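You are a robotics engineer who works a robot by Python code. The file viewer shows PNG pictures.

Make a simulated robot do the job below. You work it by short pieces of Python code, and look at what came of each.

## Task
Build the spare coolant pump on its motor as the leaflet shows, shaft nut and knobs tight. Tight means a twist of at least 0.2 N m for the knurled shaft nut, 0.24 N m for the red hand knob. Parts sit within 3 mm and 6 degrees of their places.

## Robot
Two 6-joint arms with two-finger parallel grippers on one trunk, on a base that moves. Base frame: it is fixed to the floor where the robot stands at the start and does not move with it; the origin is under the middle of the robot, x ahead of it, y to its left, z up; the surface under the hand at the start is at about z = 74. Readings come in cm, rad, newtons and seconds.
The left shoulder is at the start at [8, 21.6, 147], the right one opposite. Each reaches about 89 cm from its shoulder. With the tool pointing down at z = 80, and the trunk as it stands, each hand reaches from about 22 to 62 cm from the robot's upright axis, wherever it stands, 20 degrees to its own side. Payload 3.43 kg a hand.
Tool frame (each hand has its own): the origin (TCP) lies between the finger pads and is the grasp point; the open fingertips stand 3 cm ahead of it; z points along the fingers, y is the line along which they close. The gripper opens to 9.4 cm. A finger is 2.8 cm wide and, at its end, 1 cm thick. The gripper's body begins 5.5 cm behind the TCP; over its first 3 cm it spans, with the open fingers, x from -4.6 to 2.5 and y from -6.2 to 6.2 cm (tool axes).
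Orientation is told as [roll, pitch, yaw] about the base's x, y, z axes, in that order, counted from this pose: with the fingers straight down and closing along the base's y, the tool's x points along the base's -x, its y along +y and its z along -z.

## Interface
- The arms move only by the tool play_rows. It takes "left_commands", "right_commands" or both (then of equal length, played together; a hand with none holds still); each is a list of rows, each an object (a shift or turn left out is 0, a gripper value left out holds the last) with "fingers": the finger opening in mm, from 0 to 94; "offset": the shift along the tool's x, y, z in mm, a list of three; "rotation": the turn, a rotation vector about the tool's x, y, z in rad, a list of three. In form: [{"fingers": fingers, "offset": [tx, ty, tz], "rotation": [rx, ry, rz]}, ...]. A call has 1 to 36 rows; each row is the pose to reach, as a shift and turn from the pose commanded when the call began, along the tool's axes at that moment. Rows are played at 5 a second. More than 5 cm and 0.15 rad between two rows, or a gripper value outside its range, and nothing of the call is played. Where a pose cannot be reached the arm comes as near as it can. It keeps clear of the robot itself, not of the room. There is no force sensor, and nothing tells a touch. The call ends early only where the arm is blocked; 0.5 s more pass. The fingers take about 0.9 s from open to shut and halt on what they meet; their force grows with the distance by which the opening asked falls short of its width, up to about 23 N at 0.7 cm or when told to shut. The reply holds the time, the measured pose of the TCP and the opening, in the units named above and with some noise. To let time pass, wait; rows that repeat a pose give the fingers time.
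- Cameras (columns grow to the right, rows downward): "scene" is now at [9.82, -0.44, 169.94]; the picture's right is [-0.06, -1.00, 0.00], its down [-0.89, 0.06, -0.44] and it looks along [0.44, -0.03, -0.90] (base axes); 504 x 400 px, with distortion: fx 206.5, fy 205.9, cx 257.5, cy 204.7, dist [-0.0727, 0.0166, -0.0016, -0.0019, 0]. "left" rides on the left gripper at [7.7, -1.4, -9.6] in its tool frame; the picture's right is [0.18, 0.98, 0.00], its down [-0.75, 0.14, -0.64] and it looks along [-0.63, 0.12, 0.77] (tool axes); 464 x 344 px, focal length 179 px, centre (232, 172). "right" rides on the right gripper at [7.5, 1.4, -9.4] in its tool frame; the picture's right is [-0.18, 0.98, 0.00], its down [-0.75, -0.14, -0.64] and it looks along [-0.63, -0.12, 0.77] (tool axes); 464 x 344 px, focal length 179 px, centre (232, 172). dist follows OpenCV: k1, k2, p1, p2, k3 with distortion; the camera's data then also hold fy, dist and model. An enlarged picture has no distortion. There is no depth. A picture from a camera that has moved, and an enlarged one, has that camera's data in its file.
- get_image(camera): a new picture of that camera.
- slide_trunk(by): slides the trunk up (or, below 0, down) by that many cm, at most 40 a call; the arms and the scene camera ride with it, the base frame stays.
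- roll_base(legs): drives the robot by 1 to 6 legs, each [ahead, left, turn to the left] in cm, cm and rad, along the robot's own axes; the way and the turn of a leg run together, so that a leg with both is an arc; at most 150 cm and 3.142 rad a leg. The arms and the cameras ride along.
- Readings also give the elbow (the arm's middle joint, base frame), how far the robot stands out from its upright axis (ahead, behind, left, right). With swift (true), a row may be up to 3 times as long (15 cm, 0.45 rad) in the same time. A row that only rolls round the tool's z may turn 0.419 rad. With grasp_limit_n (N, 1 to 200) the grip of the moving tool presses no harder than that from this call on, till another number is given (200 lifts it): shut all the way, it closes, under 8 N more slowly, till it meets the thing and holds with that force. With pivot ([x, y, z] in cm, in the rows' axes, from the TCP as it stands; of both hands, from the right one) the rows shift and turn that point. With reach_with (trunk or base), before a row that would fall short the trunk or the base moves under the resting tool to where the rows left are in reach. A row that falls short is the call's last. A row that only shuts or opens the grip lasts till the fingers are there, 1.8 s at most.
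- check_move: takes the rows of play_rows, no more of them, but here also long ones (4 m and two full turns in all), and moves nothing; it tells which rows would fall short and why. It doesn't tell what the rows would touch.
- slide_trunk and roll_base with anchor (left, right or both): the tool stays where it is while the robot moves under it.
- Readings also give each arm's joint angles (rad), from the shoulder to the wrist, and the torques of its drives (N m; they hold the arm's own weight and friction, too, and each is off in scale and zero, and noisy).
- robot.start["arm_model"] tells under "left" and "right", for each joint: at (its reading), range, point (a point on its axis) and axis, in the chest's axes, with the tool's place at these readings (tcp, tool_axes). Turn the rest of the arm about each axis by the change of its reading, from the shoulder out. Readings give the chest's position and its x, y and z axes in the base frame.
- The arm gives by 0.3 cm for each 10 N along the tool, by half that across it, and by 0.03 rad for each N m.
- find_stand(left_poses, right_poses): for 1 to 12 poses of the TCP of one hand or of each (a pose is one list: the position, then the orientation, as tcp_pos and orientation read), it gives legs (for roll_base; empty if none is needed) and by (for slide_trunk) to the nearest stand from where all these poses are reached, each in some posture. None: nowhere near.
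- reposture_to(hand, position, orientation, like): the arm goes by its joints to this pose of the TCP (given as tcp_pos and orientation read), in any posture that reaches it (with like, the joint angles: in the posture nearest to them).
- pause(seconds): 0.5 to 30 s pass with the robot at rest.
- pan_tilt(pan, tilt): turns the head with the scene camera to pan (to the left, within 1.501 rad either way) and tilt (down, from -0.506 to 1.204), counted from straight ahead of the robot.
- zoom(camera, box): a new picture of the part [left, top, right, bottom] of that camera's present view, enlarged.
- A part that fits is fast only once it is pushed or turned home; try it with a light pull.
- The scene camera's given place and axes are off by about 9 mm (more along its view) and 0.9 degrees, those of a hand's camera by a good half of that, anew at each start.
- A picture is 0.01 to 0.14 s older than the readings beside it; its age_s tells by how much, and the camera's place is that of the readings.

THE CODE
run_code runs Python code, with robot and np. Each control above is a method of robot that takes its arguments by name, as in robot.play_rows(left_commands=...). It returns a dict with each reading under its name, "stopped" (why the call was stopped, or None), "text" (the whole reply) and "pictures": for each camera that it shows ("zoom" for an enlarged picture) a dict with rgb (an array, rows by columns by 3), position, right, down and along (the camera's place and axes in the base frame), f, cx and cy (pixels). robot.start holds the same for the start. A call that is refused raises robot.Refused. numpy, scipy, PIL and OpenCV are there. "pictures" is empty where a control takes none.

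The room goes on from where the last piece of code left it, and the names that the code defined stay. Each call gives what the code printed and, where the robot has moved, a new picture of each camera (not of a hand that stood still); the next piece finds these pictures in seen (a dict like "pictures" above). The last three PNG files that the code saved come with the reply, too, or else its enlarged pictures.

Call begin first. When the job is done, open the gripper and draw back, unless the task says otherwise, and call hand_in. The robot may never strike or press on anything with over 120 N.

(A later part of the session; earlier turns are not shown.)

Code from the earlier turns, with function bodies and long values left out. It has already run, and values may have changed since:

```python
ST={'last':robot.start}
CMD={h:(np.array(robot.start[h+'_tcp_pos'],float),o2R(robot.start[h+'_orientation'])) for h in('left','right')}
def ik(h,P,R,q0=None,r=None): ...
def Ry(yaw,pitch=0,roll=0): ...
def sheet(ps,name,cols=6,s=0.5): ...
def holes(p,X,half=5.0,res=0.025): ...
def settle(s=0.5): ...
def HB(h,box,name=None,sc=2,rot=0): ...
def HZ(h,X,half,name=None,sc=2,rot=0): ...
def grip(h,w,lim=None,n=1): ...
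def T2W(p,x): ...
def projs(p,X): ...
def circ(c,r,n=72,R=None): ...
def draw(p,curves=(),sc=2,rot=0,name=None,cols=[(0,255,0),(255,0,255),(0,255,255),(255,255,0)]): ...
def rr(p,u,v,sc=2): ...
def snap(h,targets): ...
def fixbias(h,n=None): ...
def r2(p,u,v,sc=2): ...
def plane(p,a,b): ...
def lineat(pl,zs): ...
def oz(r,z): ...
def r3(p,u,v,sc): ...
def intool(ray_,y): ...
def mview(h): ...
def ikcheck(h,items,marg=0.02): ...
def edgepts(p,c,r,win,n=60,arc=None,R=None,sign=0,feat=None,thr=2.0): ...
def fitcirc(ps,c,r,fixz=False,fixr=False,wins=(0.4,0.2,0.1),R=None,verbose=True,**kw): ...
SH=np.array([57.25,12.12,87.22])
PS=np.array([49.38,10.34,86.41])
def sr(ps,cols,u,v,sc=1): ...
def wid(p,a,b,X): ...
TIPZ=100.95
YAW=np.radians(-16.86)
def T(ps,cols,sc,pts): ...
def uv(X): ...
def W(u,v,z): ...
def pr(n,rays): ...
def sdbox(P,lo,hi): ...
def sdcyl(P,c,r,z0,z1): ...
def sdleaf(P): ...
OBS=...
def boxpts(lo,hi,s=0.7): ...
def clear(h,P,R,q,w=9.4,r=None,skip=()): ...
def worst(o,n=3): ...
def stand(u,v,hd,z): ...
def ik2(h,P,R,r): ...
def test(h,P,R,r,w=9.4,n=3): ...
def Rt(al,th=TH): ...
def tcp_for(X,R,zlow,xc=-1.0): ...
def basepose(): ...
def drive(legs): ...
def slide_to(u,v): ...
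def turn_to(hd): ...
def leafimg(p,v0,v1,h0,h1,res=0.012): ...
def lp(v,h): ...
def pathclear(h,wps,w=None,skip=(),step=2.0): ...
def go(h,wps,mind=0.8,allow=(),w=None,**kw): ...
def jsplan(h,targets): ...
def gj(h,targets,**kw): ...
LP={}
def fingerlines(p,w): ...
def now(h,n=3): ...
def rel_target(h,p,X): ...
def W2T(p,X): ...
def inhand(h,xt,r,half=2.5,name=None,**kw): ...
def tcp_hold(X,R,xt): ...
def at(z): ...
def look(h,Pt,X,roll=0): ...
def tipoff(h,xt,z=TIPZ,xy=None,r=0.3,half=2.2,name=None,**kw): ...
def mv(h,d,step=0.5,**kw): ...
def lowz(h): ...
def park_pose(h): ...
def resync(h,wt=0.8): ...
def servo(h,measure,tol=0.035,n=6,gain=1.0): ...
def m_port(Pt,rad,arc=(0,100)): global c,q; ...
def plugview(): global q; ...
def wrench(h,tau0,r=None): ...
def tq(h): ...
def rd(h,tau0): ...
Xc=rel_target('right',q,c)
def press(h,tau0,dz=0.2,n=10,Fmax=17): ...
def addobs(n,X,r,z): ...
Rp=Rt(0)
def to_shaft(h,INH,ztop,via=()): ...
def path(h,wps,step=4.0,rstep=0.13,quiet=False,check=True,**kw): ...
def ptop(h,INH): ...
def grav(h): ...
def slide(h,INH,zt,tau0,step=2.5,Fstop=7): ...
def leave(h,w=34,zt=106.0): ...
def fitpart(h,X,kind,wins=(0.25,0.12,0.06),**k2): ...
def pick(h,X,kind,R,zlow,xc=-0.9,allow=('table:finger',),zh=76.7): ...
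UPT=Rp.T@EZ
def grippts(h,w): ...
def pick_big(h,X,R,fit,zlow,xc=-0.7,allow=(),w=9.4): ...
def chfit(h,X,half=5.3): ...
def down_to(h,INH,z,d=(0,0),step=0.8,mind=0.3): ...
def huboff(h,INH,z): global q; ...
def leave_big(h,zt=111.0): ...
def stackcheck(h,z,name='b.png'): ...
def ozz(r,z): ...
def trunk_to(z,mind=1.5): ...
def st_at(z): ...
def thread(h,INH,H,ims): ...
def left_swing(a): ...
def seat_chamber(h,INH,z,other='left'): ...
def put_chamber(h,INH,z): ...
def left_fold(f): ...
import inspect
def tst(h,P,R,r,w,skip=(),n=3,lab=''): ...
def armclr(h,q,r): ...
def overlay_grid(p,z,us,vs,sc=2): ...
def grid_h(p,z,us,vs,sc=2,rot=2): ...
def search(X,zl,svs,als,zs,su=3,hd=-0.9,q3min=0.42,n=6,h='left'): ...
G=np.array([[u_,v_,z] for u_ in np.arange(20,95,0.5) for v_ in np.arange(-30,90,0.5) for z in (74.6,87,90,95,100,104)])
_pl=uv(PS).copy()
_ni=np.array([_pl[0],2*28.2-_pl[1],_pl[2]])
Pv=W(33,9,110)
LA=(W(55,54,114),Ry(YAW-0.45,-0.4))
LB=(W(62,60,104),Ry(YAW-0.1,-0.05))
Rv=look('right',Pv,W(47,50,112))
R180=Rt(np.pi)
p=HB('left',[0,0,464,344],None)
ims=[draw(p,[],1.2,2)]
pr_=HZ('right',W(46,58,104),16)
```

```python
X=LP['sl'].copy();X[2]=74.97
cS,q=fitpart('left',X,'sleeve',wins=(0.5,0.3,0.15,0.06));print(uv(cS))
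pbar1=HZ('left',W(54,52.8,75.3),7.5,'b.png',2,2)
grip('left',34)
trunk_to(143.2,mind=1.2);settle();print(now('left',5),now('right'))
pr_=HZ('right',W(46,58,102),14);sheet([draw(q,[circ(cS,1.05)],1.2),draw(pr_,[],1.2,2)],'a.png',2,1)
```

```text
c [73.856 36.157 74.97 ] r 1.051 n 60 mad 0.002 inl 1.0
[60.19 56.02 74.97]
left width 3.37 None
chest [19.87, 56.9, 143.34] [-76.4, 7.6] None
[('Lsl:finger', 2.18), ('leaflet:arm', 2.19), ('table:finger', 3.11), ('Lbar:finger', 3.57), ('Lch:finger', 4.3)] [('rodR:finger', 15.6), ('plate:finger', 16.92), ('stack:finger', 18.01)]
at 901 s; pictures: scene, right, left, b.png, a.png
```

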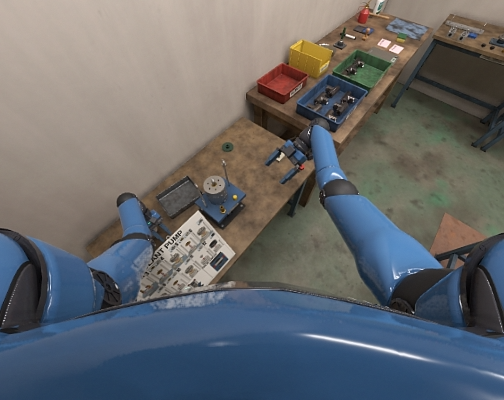

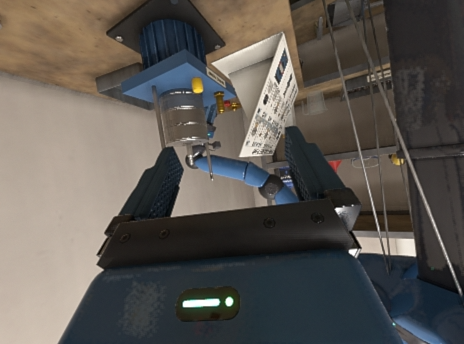

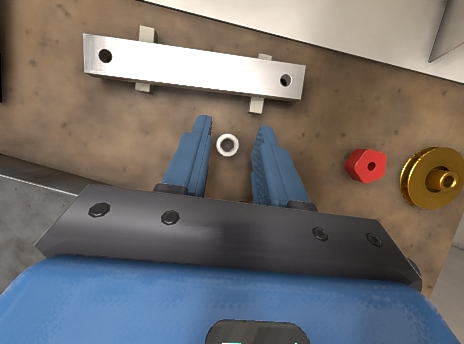

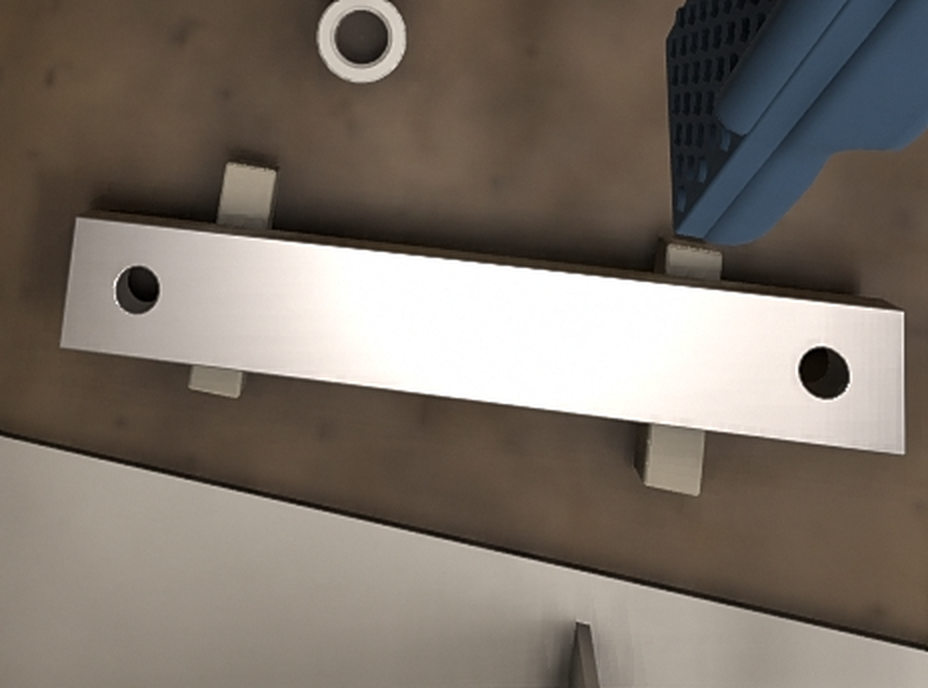

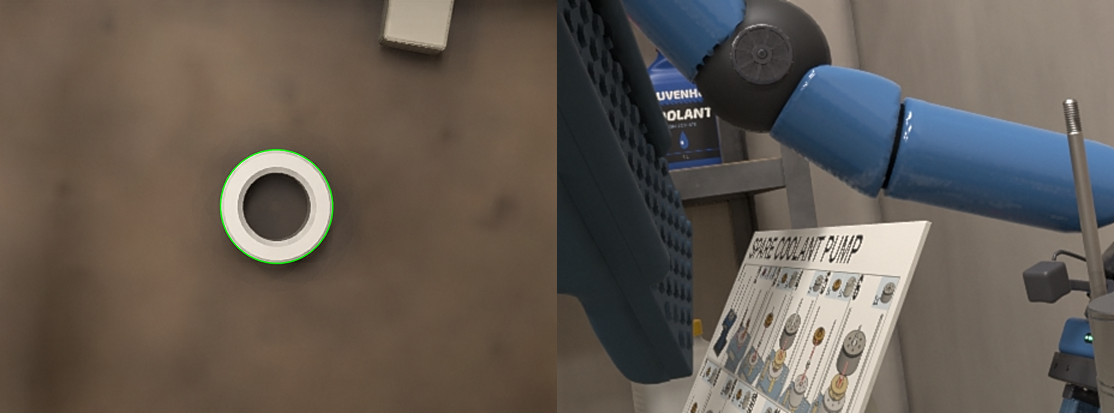

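```python
pbar2=HZ('left',W(54,52.8,75.3),7.5,'b.png',2,2)
INH=pick('left',cS,'sleeve',R180,74.15,allow=('table:finger','Lsl:finger'));print(INH,now('left',4))
```

```text
c [73.873 36.166 74.97 ] r 1.049 n 60 mad 0.002 inl 1.0
clear [('Lsl:finger', 1.82), ('leaflet:arm', 2.28), ('table:finger', 2.7)]
left t 901.5 pos [74.64, 36.05, 79.95] ori [0.001, 0.532, -0.3] w 3.37 q [0.661, 0.489, 0.0, 0.696, 0.117, -1.703, 0.216] tq [0.88, 15.22, -0.72, 5.25, 0.12, -0.67, -0.04] stop None
c [73.889 36.181 74.97 ] r 1.051 n 60 mad 0.002 inl 1.0
clear [('table:finger', 0.15), ('Lsl:finger', 0.56), ('Lbar:finger', 1.73)]
left t 903.7 pos [74.65, 35.99, 77.52] ori [0.0, 0.529, -0.299] w 3.37 q [0.66, 0.602, 0.0, 0.403, 0.117, -1.522, 0.197] tq [0.3, 16.01, -0.66, 4.23, 0.05, -0.61, -0.02] stop None
c [73.855 36.167 74.97 ] r 1.049 n 52 mad 0.005 inl 1.0
before close [-0.6   0.03  2.5 ] low 74.18
left width 1.93 None
c [73.811 36.143 77.967] r 1.05 n 47 mad 0.008 inl 1.0
in hand [-0.603 -0.023  2.504] shift [-0.002 -0.023 -0.001]
[-0.6034511  -0.02299396  2.50370722] [('leaflet:arm', 2.07), ('Lsl:finger', 2.15), ('table:finger', 3.15), ('Lbar:finger', 3.59)]
at 908 s; pictures: scene, left, b.png, a.png
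```

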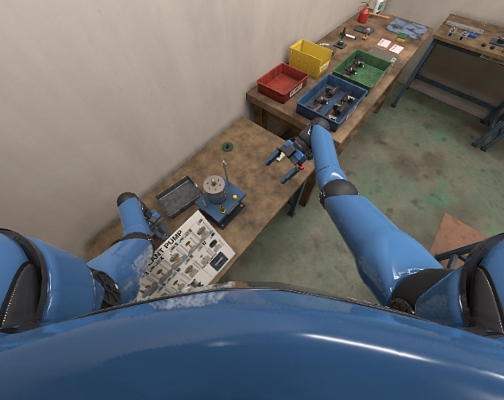

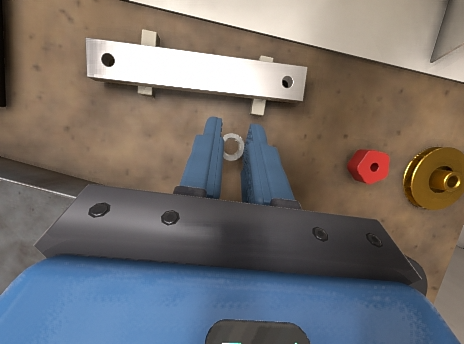

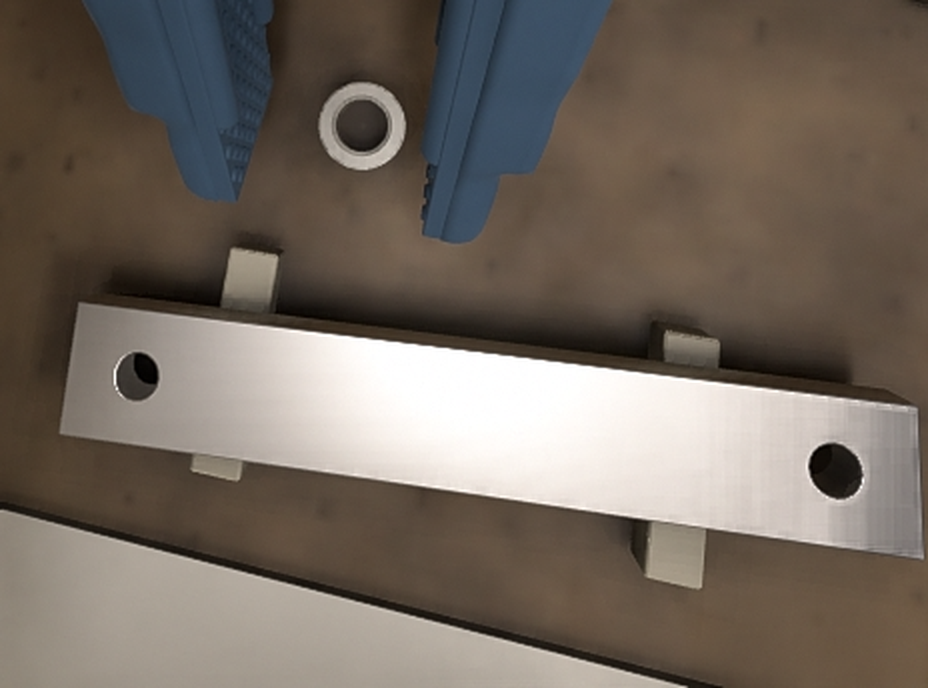

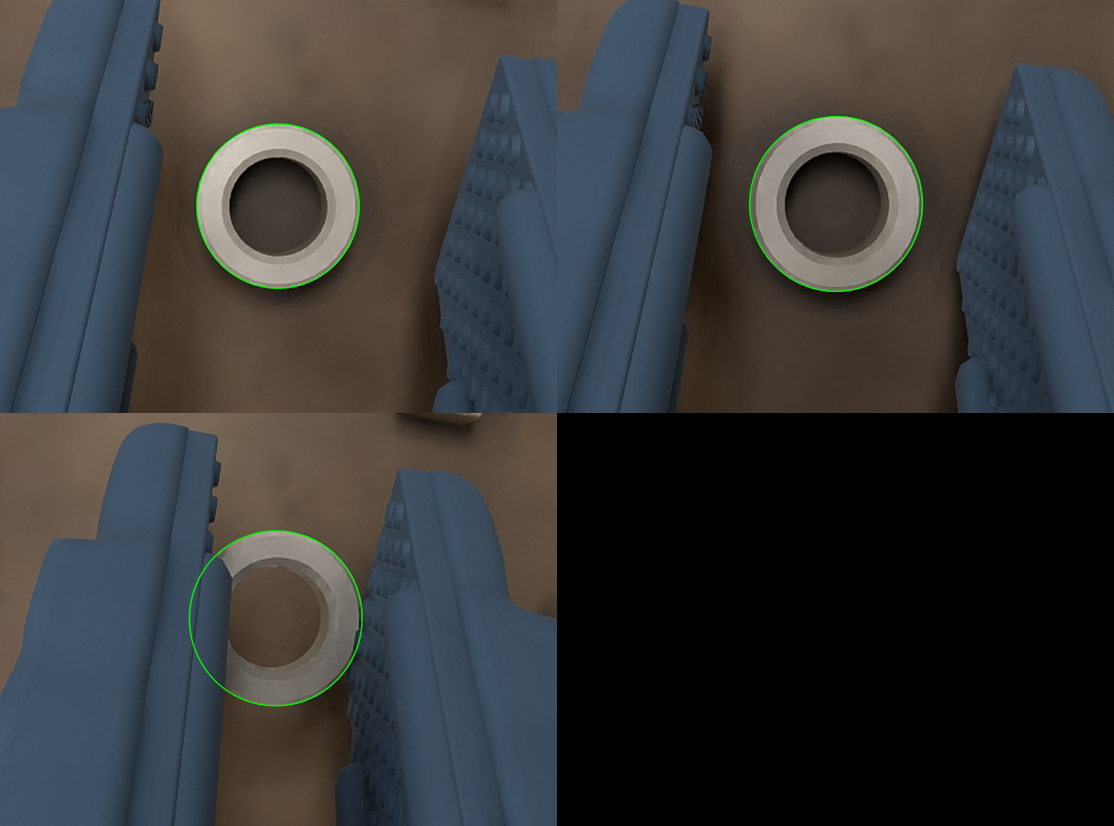

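```python
OBS.pop('Lsl');trunk_to(150.37,mind=1.2)
LUP=(W(61.5,57,96),Ry(YAW,0.15))
gj('left',[LUP,(W(62,58,104),Ry(YAW-0.1,-0.1)),LA],mind=2.5,step=3.5)
for al in(0,-20,20):
  for z in(103,97.17):
    R=Rt(np.radians(al));P=tcp_hold(at(z),R,INH)
    for q6 in(2.2,-2.2):
        q_,e=ik('left',P,R,q0=[0,.3,0,1.2,0,-1.3,q6])
        if e<0.05: print(al,z,q_,worst(clear('left',P,R,q_,2.0),4))
```

```text
chest [19.91, 57.05, 150.33] [-83.5, 0.5] None
clear [('leaflet:arm', 6.53), ('Lch:finger', 9.09), ('tray:finger', 10.35)]
left t 913.2 pos [68.19, 35.67, 113.9] ori [0.002, -0.404, -0.75] w 1.93 q [0.499, -0.11, 0.0, 2.433, 0.021, -1.918, -0.045] tq [0.07, 6.03, -0.66, 5.38, -0.05, 0.56, 0.05] stop None
0 103 [-0.285  0.213  0.     1.707 -0.485 -1.691 -2.074] [('shaft:finger', 1.36), ('rodR:finger', 4.29), ('rodL:finger', 4.35), ('rodR:hand', 5.84)]
0 97.17 [-0.285  0.19   0.     1.555 -0.481 -1.535 -1.992] [('stack:finger', 0.14), ('shaft:finger', 0.4), ('rodR:hand', 1.54), ('rodL:hand', 1.58)]
-20 103 [-0.233  0.129  0.     1.819 -0.36  -1.56  -2.426] [('shaft:finger', 1.36), ('rodL:finger', 3.91), ('rodR:finger', 4.3), ('rodL:hand', 4.55)]
-20 97.17 [-0.233  0.101  0.     1.668 -0.366 -1.393 -2.362] [('stack:finger', 0.14), ('shaft:finger', 0.39), ('rodL:hand', 0.62), ('rodR:hand', 3.53)]
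20 103 [-0.302  0.315  0.     1.564 -0.542 -1.826 -1.746] [('shaft:finger', 1.36), ('rodR:finger', 3.85), ('rodL:finger', 4.35), ('rodR:hand', 4.55)]
20 97.17 [-0.302  0.297  0.     1.406  2.615  1.675  1.487] [('stack:finger', 0.14), ('shaft:finger', 0.4), ('rodR:hand', 0.57), ('rodL:hand', 3.55)]
20 97.17 [-0.302  0.297  0.     1.405 -0.526 -1.675 -1.655] [('stack:finger', 0.14), ('shaft:finger', 0.4), ('rodR:hand', 0.57), ('rodL:hand', 3.55)]
at 913 s; pictures: scene, right, left
```

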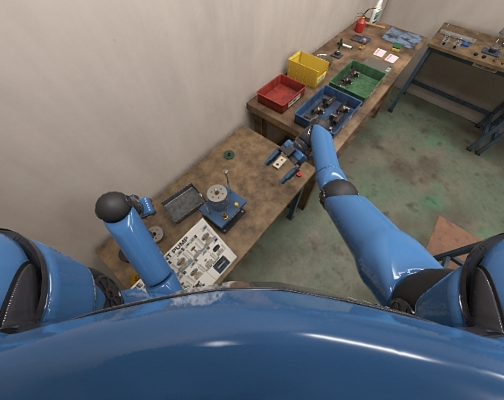

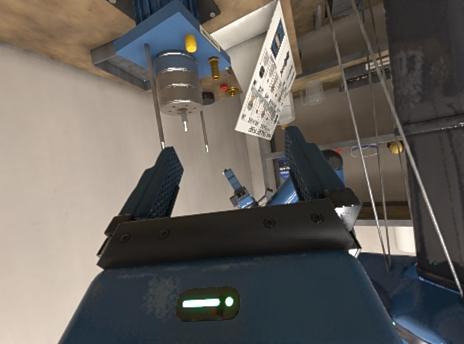

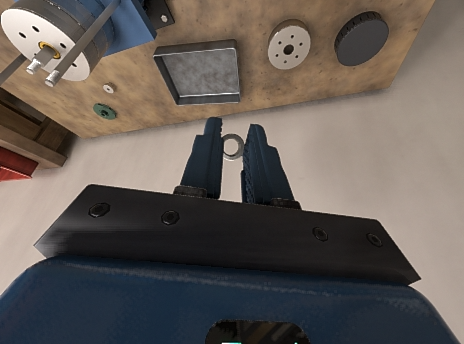

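```python
LS=(W(44,30,112),Rp)
gj('left',[(W(48,42,114),Ry(YAW+np.pi-0.3,0.55)),LS],mind=2.5)
Rv=look('right',Pv,W(51,28,99));go('right',[(Pv,Rv)],mind=3)
to_shaft('left',INH,103.0)
q=HZ('left',CMD['left'][0]+CMD['left'][1]@INH,2.5)
c,r=fitcirc([q],T2W(q,INH),1.05,fixz=True,wins=(0.2,0.1,0.05),sign=0);print('in hand',W2T(q,c).round(3),INH.round(3))
d,q=tipoff('left',INH)
pr_=HZ('right',at(101),4.5);sheet([draw(q,[circ(T2W(q,INH),0.645),circ(T2W(q,INH),1.05)],1.3),draw(pr_,[circ(at(TIPZ),0.3)],1.3,2)],'a.png',2,1)
```

```text
clear [('rodL:finger', 5.02), ('leaflet:finger', 8.89), ('rodR:finger', 9.2)]
left t 919.9 pos [50.7, 16.08, 112.05] ori [0.005, 0.523, 2.843] w 1.93 q [-0.426, 0.173, 0.0, 1.988, -0.546, -1.957, -2.084] tq [1.0, 11.06, -0.63, 5.52, -0.51, 0.35, 0.05] stop None
clear [('rodR:finger', 16.36), ('stack:finger', 21.65), ('shaft:finger', 23.03)]
right t 921.3 pos [34.18, -1.05, 109.98] ori [0.0, -0.483, 0.52] w 9.41 q [-0.077, 0.531, 0.0, 1.381, 0.513, -1.901, -1.464] tq [-0.12, 18.84, -0.81, 6.19, 0.49, 0.15, -0.19] stop None
clear [('shaft:finger', 1.35), ('rodR:finger', 4.33), ('rodL:finger', 4.39)]
left t 923.1 pos [56.42, 12.4, 105.73] ori [0.003, 0.523, 2.842] w 1.93 q [-0.286, 0.211, 0.0, 1.719, -0.482, -1.696, -2.079] tq [0.18, 13.03, -0.67, 6.25, -0.7, 0.26, 0.04] stop None
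c [ 57.137  12.154 103.113] r 1.045 n 46 mad 0.015 inl 1.0
in hand [-0.598 -0.05   2.507] [-0.603 -0.023  2.504]
c [ 57.231  12.093 100.95 ] r 0.303 n 60 mad 0.002 inl 1.0
target - part [ 0.109 -0.037 -2.163]
at 924 s; pictures: scene, right, left, a.png
```

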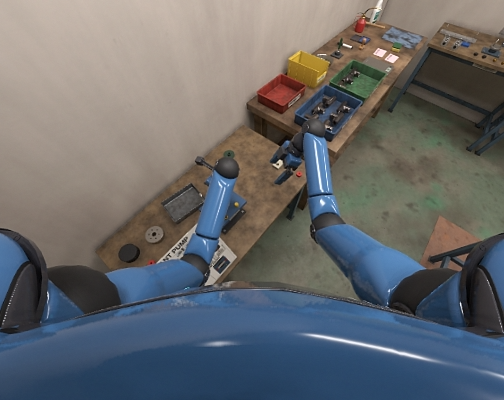

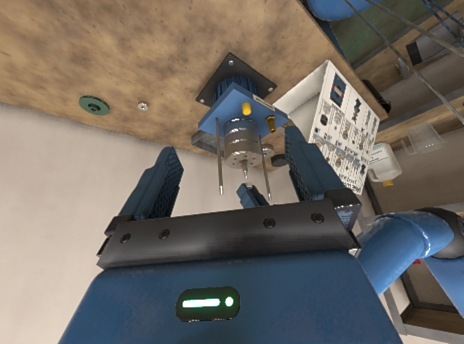

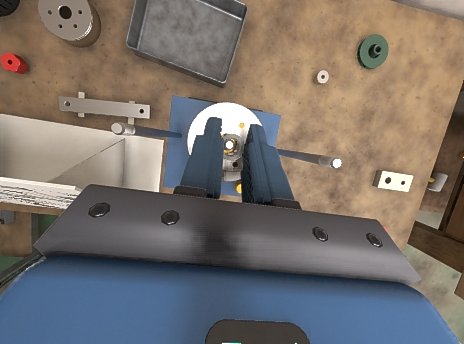

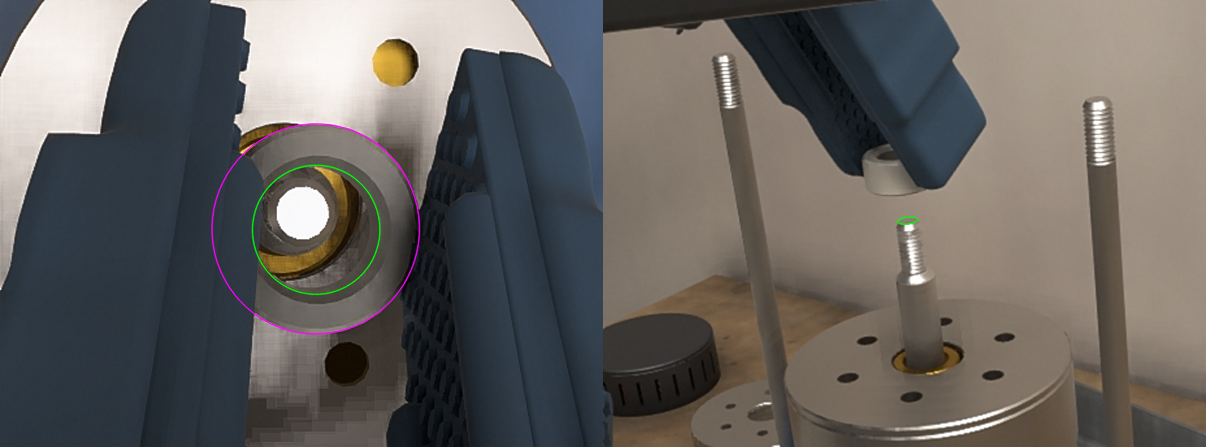

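```python
ims=[];tau0=thread('left',INH,0.97,ims)
slide('left',INH,97.17,tau0)
ims.append(draw(HZ('right',at(97.5),3.5),[],1.2,2));sheet(ims,'a.png',2,1)
```

```text
c [ 57.231  12.093 100.95 ] r 0.303 n 60 mad 0.002 inl 1.0
target - part [ 0.109 -0.037 -2.163]
c [ 57.224  12.041 100.95 ] r 0.303 n 60 mad 0.002 inl 1.0
target - part [ 0.1   -0.129 -0.112]
cmd z 102.8 [56.61, 12.23, 102.78] [ 0.1 -0.1  0.2]
cmd z 102.35 [56.54, 12.21, 102.38] [ 0.  -0.2  0.2]
cmd z 101.9 [56.59, 12.3, 101.95] [ 0.1 -0.1 -0.3]
cmd z 101.45 [56.59, 12.33, 101.46] [ 0.2 -0.1  0. ]
c [ 57.232  12.092 100.95 ] r 0.303 n 60 mad 0.001 inl 1.0
target - part [-0.003  0.011  1.999]
cmd z 99.98 [56.67, 12.3, 99.96] [0.6 0.  0.7]
  top 97.34 meas [57.24 11.99 97.33] [-0.6  0.  -0.4]
  top 97.24 meas [57.25 11.97 97.26] [-0.9  0.2 -2.6]
at 935 s; pictures: scene, left, a.png
```

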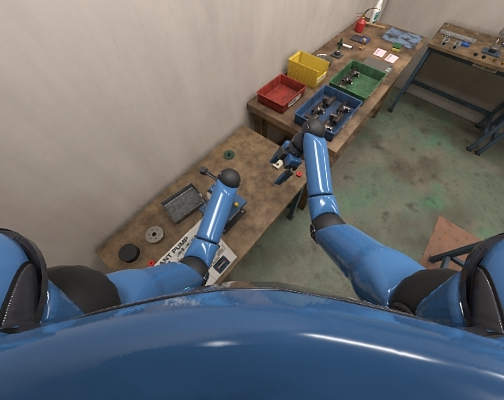

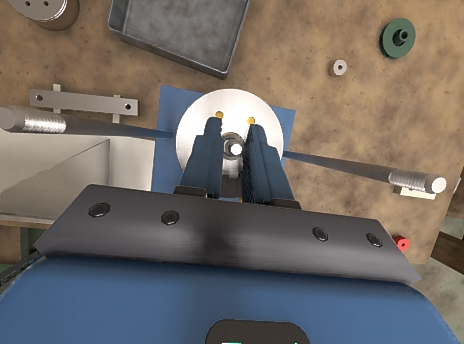

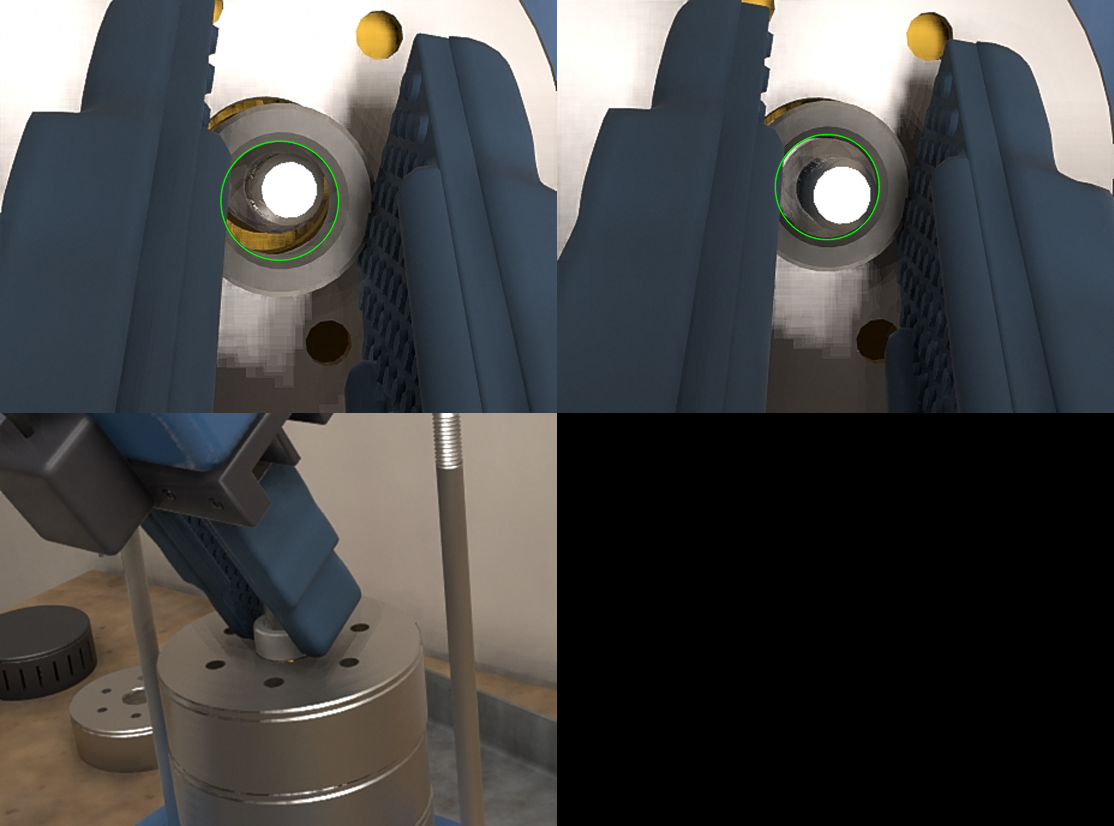

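```python
leave('left',34,108.0)
ims=[draw(HZ('right',at(97.5),3.5),[circ(at(97.17),1.05)],1.2,2)]
LM=(W(48,42,114),Ry(YAW+np.pi-0.3,0.55))
go('left',[LS],mind=1.5,step=3)
Rv=look('right',Pv,W(47,50,112));go('right',[(Pv,Rv)],mind=3,quiet=True)
gj('left',[LM,LA,(W(62,70,105),Ry(YAW+0.1,-0.1)),(W(61.8,77,96),Ry(YAW,0.15)),(W(61.1,79.2,87.6),R180)],mind=2.5,step=3.5);settle()
fixbias('left',2)
X=LP['imp'].copy();X[2]=74.93
cI,q=fitpart('left',X,'imp',wins=(0.5,0.3,0.15,0.06));print(uv(cI))
ims.append(draw(q,[circ(cI,3.47)],1.2));sheet(ims,'a.png',2,1)
for z in(144,143.5,143):
    for zl in(77.5,75.12): test('left',tcp_for(cI,R180,zl,-0.9),R180,stand(2.45,60.19,-0.901,z),3.4)
```

```text
left width 3.44 None
clear [('shaft:finger', 1.04), ('stack:finger', 1.68), ('rodR:hand', 2.23)]
clear [('shaft:finger', 1.17), ('stack:finger', 3.39), ('rodR:finger', 3.53)]
left t 938.8 pos [56.6, 12.35, 107.93] ori [0.001, 0.521, 2.843] w 3.43 q [-0.286, 0.229, 0.0, 1.773, -0.489, -1.758, -2.114] tq [0.72, 13.34, -0.68, 6.14, -0.71, 0.41, 0.05] stop None
clear [('rodL:finger', 3.91), ('rodR:finger', 4.64), ('shaft:finger', 5.1)]
left t 940.3 pos [50.49, 16.03, 112.1] ori [0.002, 0.525, 2.843] w 3.43 q [-0.429, 0.175, 0.0, 1.986, -0.55, -1.957, -2.082] tq [1.04, 11.72, -0.72, 5.65, -0.51, 0.2, -0.02] stop None
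clear [('rodR:finger', 16.06), ('stack:finger', 21.47), ('shaft:finger', 22.7)]
clear [('rodL:finger', 5.03), ('leaflet:arm', 6.59), ('Limp:finger', 8.3)]
left t 952.3 pos [81.37, 57.95, 87.7] ori [-0.002, 0.52, -0.294] w 3.43 q [1.145, 0.471, 0.0, 0.754, -0.12, -1.731, -0.234] tq [0.33, 15.02, -0.68, 5.32, -0.17, -0.62, 0.03] stop None
bias left 2 [-0.092  -0.0542  0.0574  0.0007 -0.0001 -0.0024] [0.018 0.07  0.043 0.003 0.003 0.004]
c [80.55  58.407 74.93 ] r 3.493 n 45 mad 0.005 inl 1.0
[60.15 79.26 74.93]
   [60.87 79.26 80.8 ] [ 1.151  0.483  0.     0.712 -0.125 -1.704 -0.234] 0.0 [('Limp:finger', 1.5), ('leaflet:arm', 2.87), ('table:finger', 3.5)]
   [60.87 79.26 78.42] [ 1.151  0.585  0.     0.439 -0.124 -1.534 -0.213] 0.0 [('Limp:finger', -0.88), ('table:finger', 1.12), ('Lcap:hand', 3.6)]
   [60.87 79.26 80.8 ] [ 1.151  0.47   0.     0.751 -0.126 -1.731 -0.237] 0.0 [('Limp:finger', 1.5), ('leaflet:arm', 2.3), ('table:finger', 3.5)]
   [60.87 79.26 78.42] [ 1.151  0.553  0.     0.518 -0.124 -1.581 -0.219] 0.0 [('Limp:finger', -0.88), ('table:finger', 1.12), ('Lcap:hand', 3.6)]
   [60.87 79.26 80.8 ] [ 1.151  0.459  0.     0.788 -0.126 -1.755 -0.241] 0.0 [('Limp:finger', 1.5), ('leaflet:arm', 1.8), ('table:finger', 3.5)]
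   [60.87 79.26 78.42] [ 1.151  0.53   0.     0.58  -0.124 -1.619 -0.223] 0.0 [('Limp:finger', -0.88), ('table:finger', 1.12), ('leaflet:arm', 2.96)]
at 953 s; pictures: scene, right, left, a.png
```

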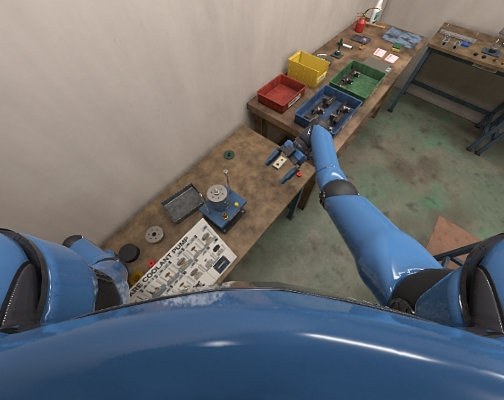

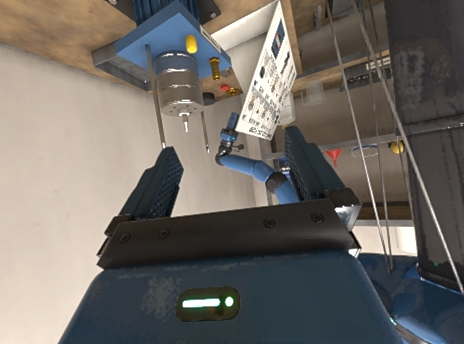

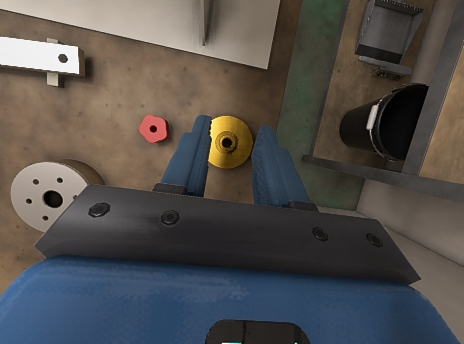

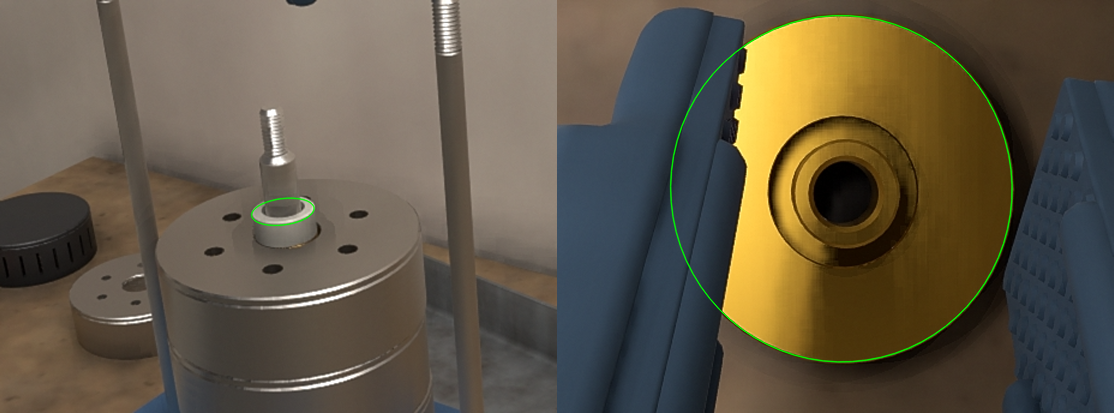

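```python
OBS.pop('Limp');addobs('Limp',cI,3.5,74.95)
go('left',[(CMD['left'][0]+[0,0,0.0]+(tcp_for(cI,R180,80,-0.9)-CMD['left'][0])*[1,1,0],R180)],quiet=True)
trunk_to(143.7,mind=1.2);settle();print(now('left',4))
RIM=pick('left',cI,'imp',R180,75.12,allow=('Limp:finger',),zh=77.5);INH=RIM+1.02*UPT;print(INH,now('left',4))
```

```text
clear [('leaflet:arm', 7.95), ('Lknob:finger', 9.4), ('Limp:finger', 9.41)]
chest [19.94, 57.05, 143.77] [-76.9, 7.1] None
[('leaflet:arm', 2.65), ('Limp:finger', 2.74), ('table:finger', 3.69), ('Lknob:finger', 4.77)]
c [80.617 58.422 74.93 ] r 3.505 n 31 mad 0.003 inl 0.97
clear [('leaflet:arm', 2.44), ('Limp:finger', 2.55), ('table:finger', 3.5)]
left t 955.8 pos [81.47, 58.3, 80.76] ori [-0.001, 0.524, -0.295] w 3.43 q [1.148, 0.48, 0.0, 0.728, -0.122, -1.716, -0.236] tq [0.6, 15.79, -0.66, 5.22, -0.2, -0.59, 0.02] stop None
c [80.613 58.443 74.93 ] r 3.497 n 33 mad 0.004 inl 1.0
clear [('Limp:finger', 0.2), ('table:finger', 1.15), ('leaflet:arm', 2.96)]
left t 957.7 pos [81.16, 58.29, 78.43] ori [0.0, 0.524, -0.297] w 3.43 q [1.148, 0.553, 0.0, 0.51, -0.122, -1.573, -0.216] tq [0.53, 15.59, -0.6, 4.59, -0.18, -0.7, -0.04] stop None
c [80.628 58.462 74.93 ] r 3.502 n 30 mad 0.004 inl 0.97
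before close [-1.26  0.09  3.29] low 75.14
left width 1.92 None
c [80.639 58.327 77.974] r 3.506 n 36 mad 0.005 inl 1.0
in hand [-1.215 -0.009  3.318] shift [ 0.043 -0.009  0.025]
[-0.70518089 -0.00905232  2.43452532] [('leaflet:arm', 2.36), ('Limp:finger', 3.2), ('table:finger', 4.15), ('Lknob:finger', 5.61)]
at 961 s; pictures: scene, right, left, a.png
```

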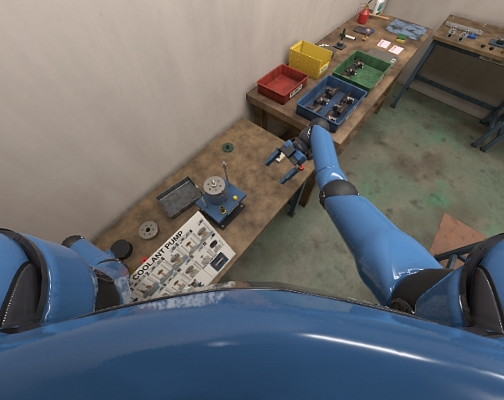

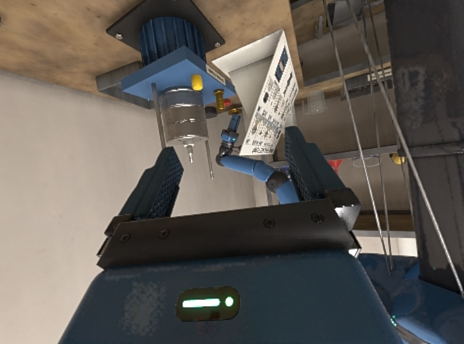

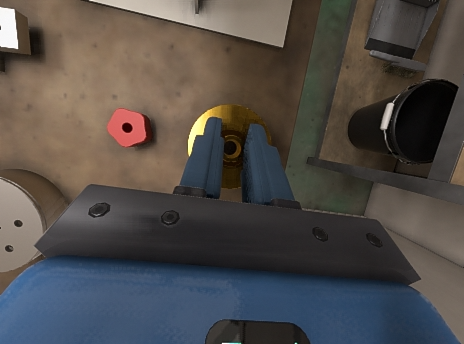

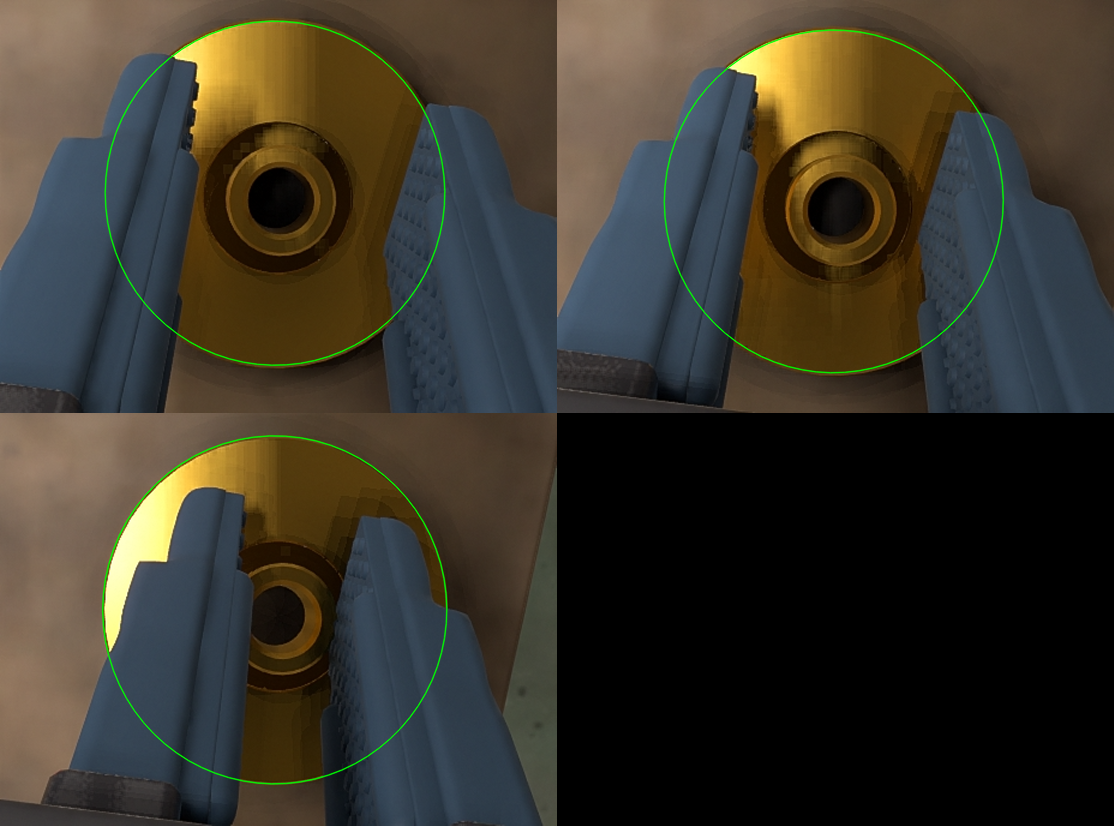

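```python
OBS.pop('Limp');trunk_to(150.37,mind=1.2)
gj('left',[(W(61.8,77,96),Ry(YAW,0.15)),(W(62,70,105),Ry(YAW+0.1,-0.1)),LA,LM,LS],mind=2.5,step=3.5)
Rv=look('right',Pv,W(51,28,99));go('right',[(Pv,Rv)],mind=3,quiet=True)
to_shaft('left',INH,104.2)
q=HZ('left',CMD['left'][0]+CMD['left'][1]@RIM,4.2)
c,r=fitcirc([q],T2W(q,RIM),3.5,fixz=True,wins=(0.2,0.1,0.05),sign=0,feat=[0,1,-1.4]);print('in hand',W2T(q,c).round(3),RIM.round(3))
i0=draw(q,[circ(T2W(q,RIM),3.5),circ(T2W(q,INH),0.745)],1.3)
d,q=tipoff('left',INH)
pr_=HZ('right',at(101),4.5);sheet([i0,draw(q,[circ(T2W(q,INH),0.645),circ(T2W(q,INH),1.05)],1.3),draw(pr_,[circ(at(TIPZ),0.3),circ(T2W(q,RIM),3.5)],1.3,2)],'a.png',2,1)
```

```text
chest [20.01, 57.01, 150.41] [-83.5, 0.5] None
clear [('rodL:finger', 5.03), ('leaflet:arm', 6.57), ('leaflet:finger', 8.89)]
left t 973.1 pos [50.91, 16.07, 112.17] ori [-0.001, 0.52, 2.843] w 1.92 q [-0.421, 0.18, 0.0, 1.983, -0.546, -1.96, -2.091] tq [0.81, 11.53, -0.77, 6.03, -0.6, 0.45, 0.01] stop None
clear [('rodR:finger', 16.36), ('stack:finger', 21.65), ('shaft:finger', 23.03)]
clear [('shaft:finger', 2.44), ('rodR:finger', 4.5), ('rodL:finger', 4.53)]
left t 976.5 pos [56.8, 12.37, 106.69] ori [-0.001, 0.52, 2.841] w 1.92 q [-0.279, 0.22, 0.0, 1.744, -0.482, -1.724, -2.103] tq [0.16, 12.94, -0.69, 7.03, -0.74, 0.31, -0.05] stop None
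c [ 57.209  12.179 103.215] r 3.505 n 36 mad 0.002 inl 1.0
in hand [-1.222e+00 -2.000e-03  3.314e+00] [-1.215 -0.009  3.318]
c [ 57.168  12.094 100.95 ] r 0.302 n 60 mad 0.002 inl 1.0
target - part [-0.053 -0.089 -3.285]
at 977 s; pictures: scene, right, left, a.png
```

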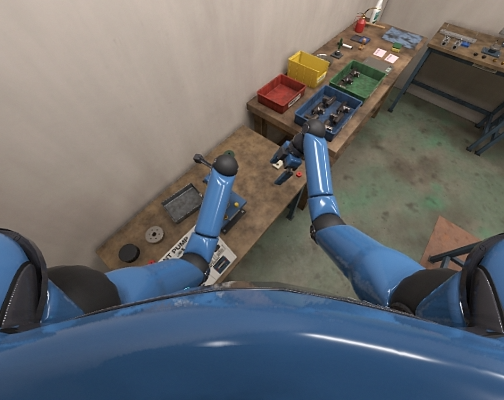

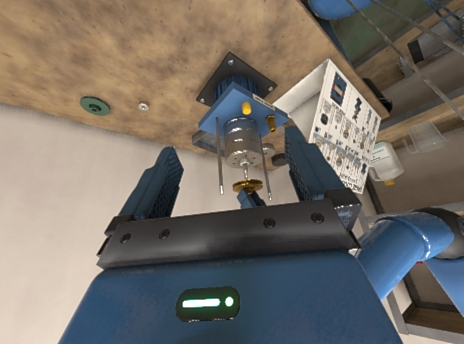

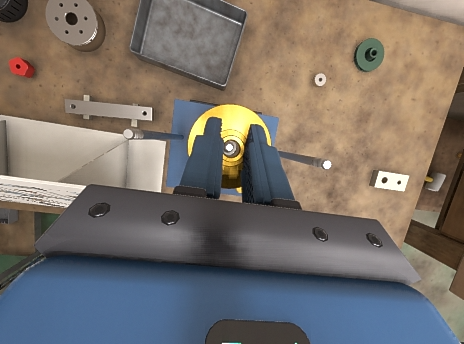

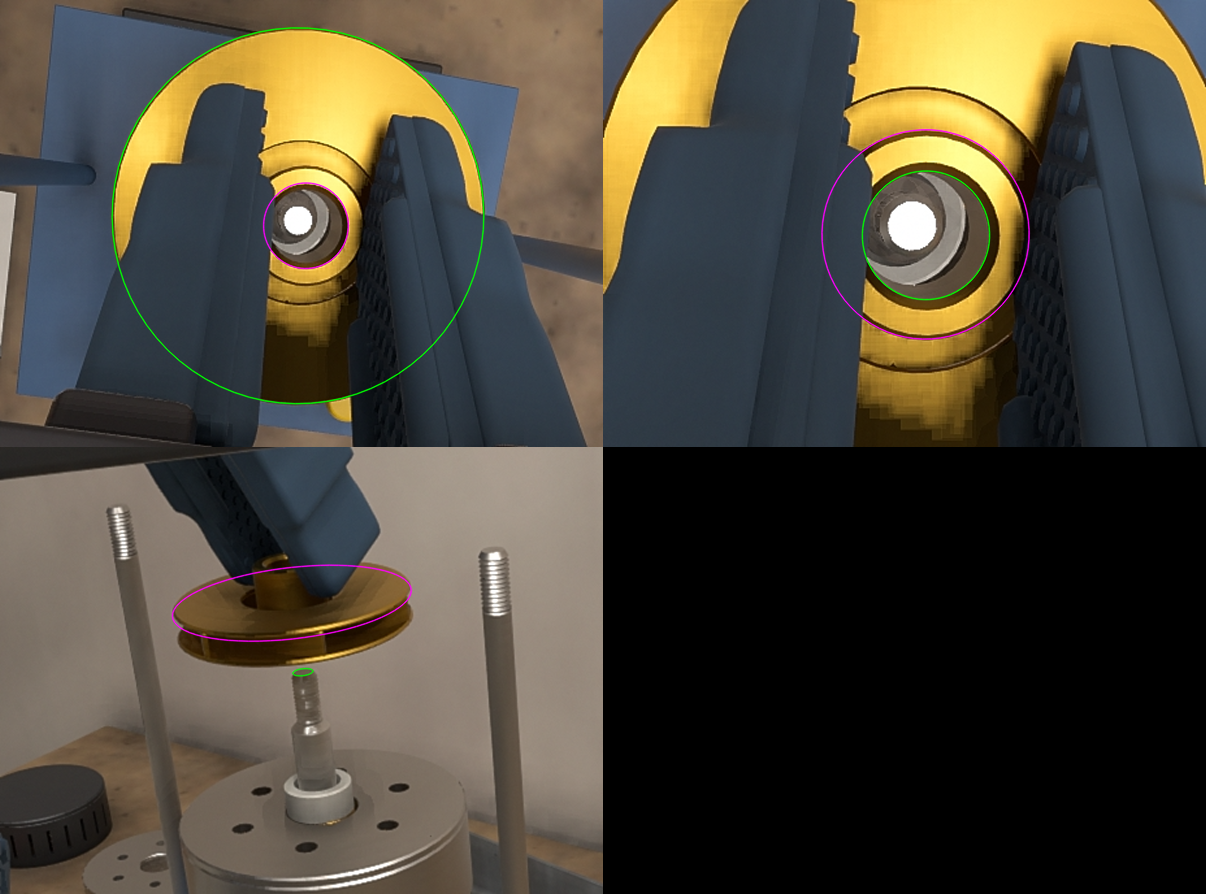

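```python
ims=[];tau0=thread('left',INH,1.97,ims)
slide('left',INH,99.2,tau0)
ims.append(draw(HZ('right',at(98.5),4.0),[],1.2,2));sheet(ims,'a.png',2,1)
```

```text
c [ 57.168  12.094 100.95 ] r 0.301 n 60 mad 0.002 inl 1.0
target - part [-0.053 -0.089 -3.285]
c [ 57.218  12.079 100.95 ] r 0.303 n 60 mad 0.002 inl 1.0
target - part [ 0.048 -0.023 -1.315]
cmd z 103.91 [56.78, 12.26, 103.95] [ 0.2  0.  -0.3]
cmd z 103.46 [56.79, 12.21, 103.5] [ 0.1 -0.  -0.3]
cmd z 103.01 [56.73, 12.33, 102.99] [ 0.5  1.4 -0.8]
cmd z 102.56 [56.67, 12.33, 102.58] [ 0.5  1.2 -0.5]
c [ 57.17   12.115 100.95 ] r 0.301 n 60 mad 0.002 inl 1.0
target - part [ 0.003 -0.043  0.853]
cmd z 102.0 [56.74, 12.16, 102.05] [ 0.1  0.2 -0.3]
  top 99.53 meas [57.32 12.13 99.63] [ 0.1  0.6 -0.3]
  top 99.21 meas [57.22 12.08 99.19] [-0.1 -0.1  0.3]
  top 99.11 meas [57.2  12.1  99.13] [-1.3  2.  -3.8]
at 989 s; pictures: scene, left, a.png
```

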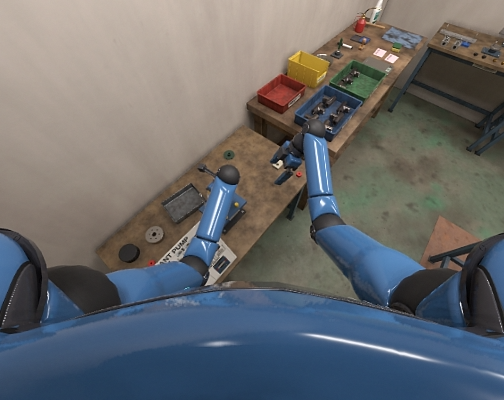

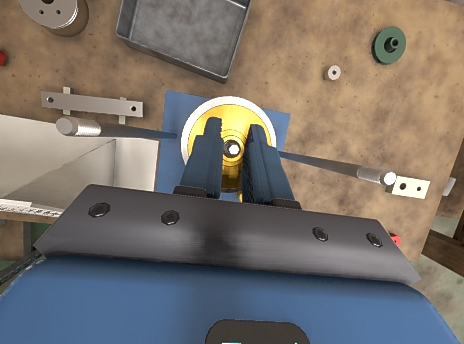

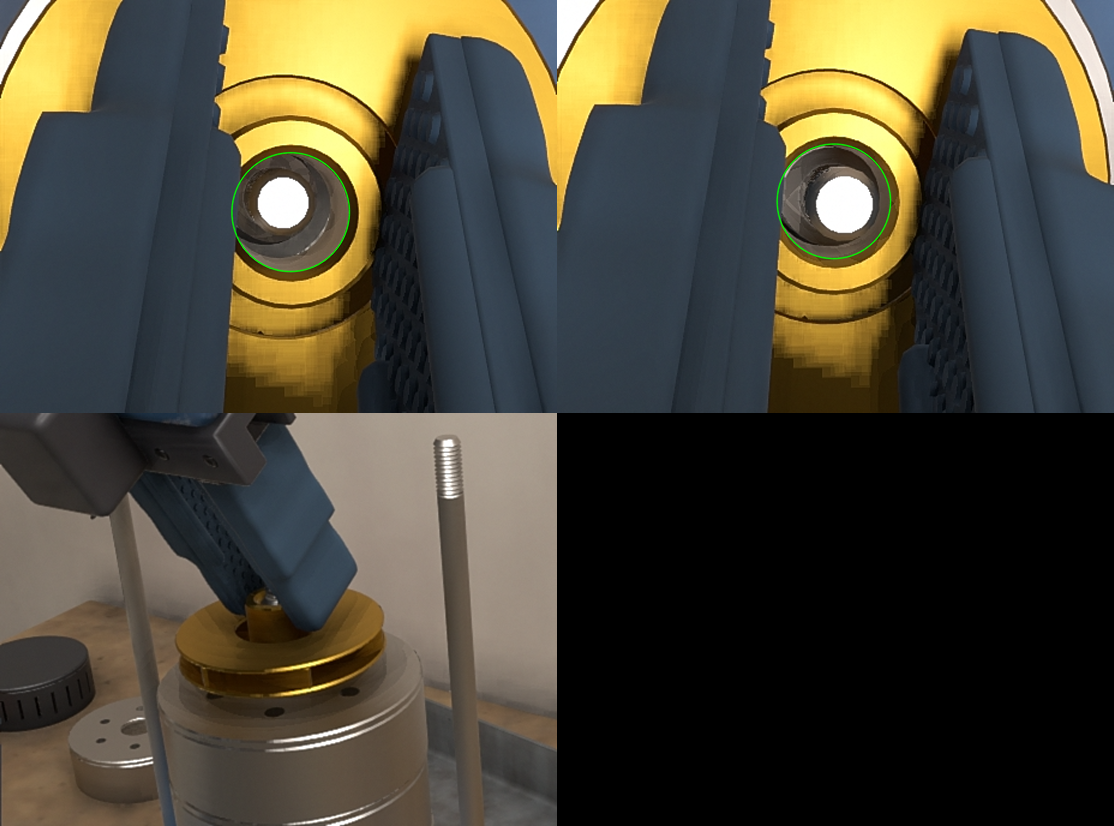

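```python
leave('left',34,108.0)
OBS['imp4']=lambda P:np.minimum(sdcyl(P,uv(SH),3.5,96,98.2),sdcyl(P,uv(SH),1.05,96,99.2))
ims=[draw(HZ('right',at(98.5),4.0),[circ(at(99.2),1.05)],1.2,2)]
go('left',[LS],mind=1.5,step=3,quiet=True)
Rv=look('right',Pv,W(47,50,112));go('right',[(Pv,Rv)],mind=3,quiet=True)
Xc=LP['ch'].copy();Xc[2]=77.0
Rc=Rt(np.radians(-120))
grip('left',94)
gj('left',[LM,LA,(W(66,59,103),Ry(YAW+0.3,0.0)),(tcp_for(Xc,Rc,87.5,-0.7),Rc)],mind=2.5,step=3.5);settle()
fixbias('left',2)
cC,q=chfit('left',Xc);H=holes(q,cC);ang=np.degrees(np.arctan2(H[:,1]-cC[1],H[:,0]-cC[0]));print(uv(cC),len(H),(ang%60).round(1))
ims.append(draw(q,[circ(cC,4.5)]+[h_[None] for h_ in H],1.2));sheet(ims,'a.png',2,1)
```

```text
left width 3.42 None
clear [('shaft:finger', 1.26), ('rodR:finger', 3.55), ('stack:finger', 3.56)]
clear [('shaft:finger', 1.35), ('rodR:finger', 3.55), ('rodL:finger', 3.69)]
left t 992.6 pos [56.85, 12.31, 108.0] ori [0.001, 0.522, 2.852] w 3.42 q [-0.281, 0.232, 0.0, 1.766, -0.489, -1.758, -2.11] tq [0.66, 13.41, -0.67, 6.08, -0.7, 0.32, 0.05] stop None
clear [('rodL:finger', 3.9), ('rodR:finger', 4.65), ('shaft:finger', 5.09)]
clear [('rodR:finger', 16.06), ('imp4:finger', 21.18), ('stack:finger', 21.47)]
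Traceback (most recent call last):
  File "code140", line 5, in <module>
    Rv=look('right',Pv,W(47,50,112));go('right',[(Pv,Rv)],mind=3,quiet=True)
                                     ~~^^^^^^^^^^^^^^^^^^^^^^^^^^^^^^^^^^^^^
  File "code41", line 15, in go
    return path(h,wps,**kw)
  File "code85", line 6, in path
    if not ok: raise RuntimeError('unreachable %s'%(info,))
               ^^^^^^^^^^^^^^^^^^^^^^^^^^^^^^^^^^^^^^^^^^^^
RuntimeError: unreachable (4, array([ 34.2,  -1. , 110. ]), array([ 0.007,  0.793,  0.   ,  0.726,  0.826, -1.989, -1.984]), 0.0)
at 994 s; pictures: scene, left, 1796_zoom.png
```

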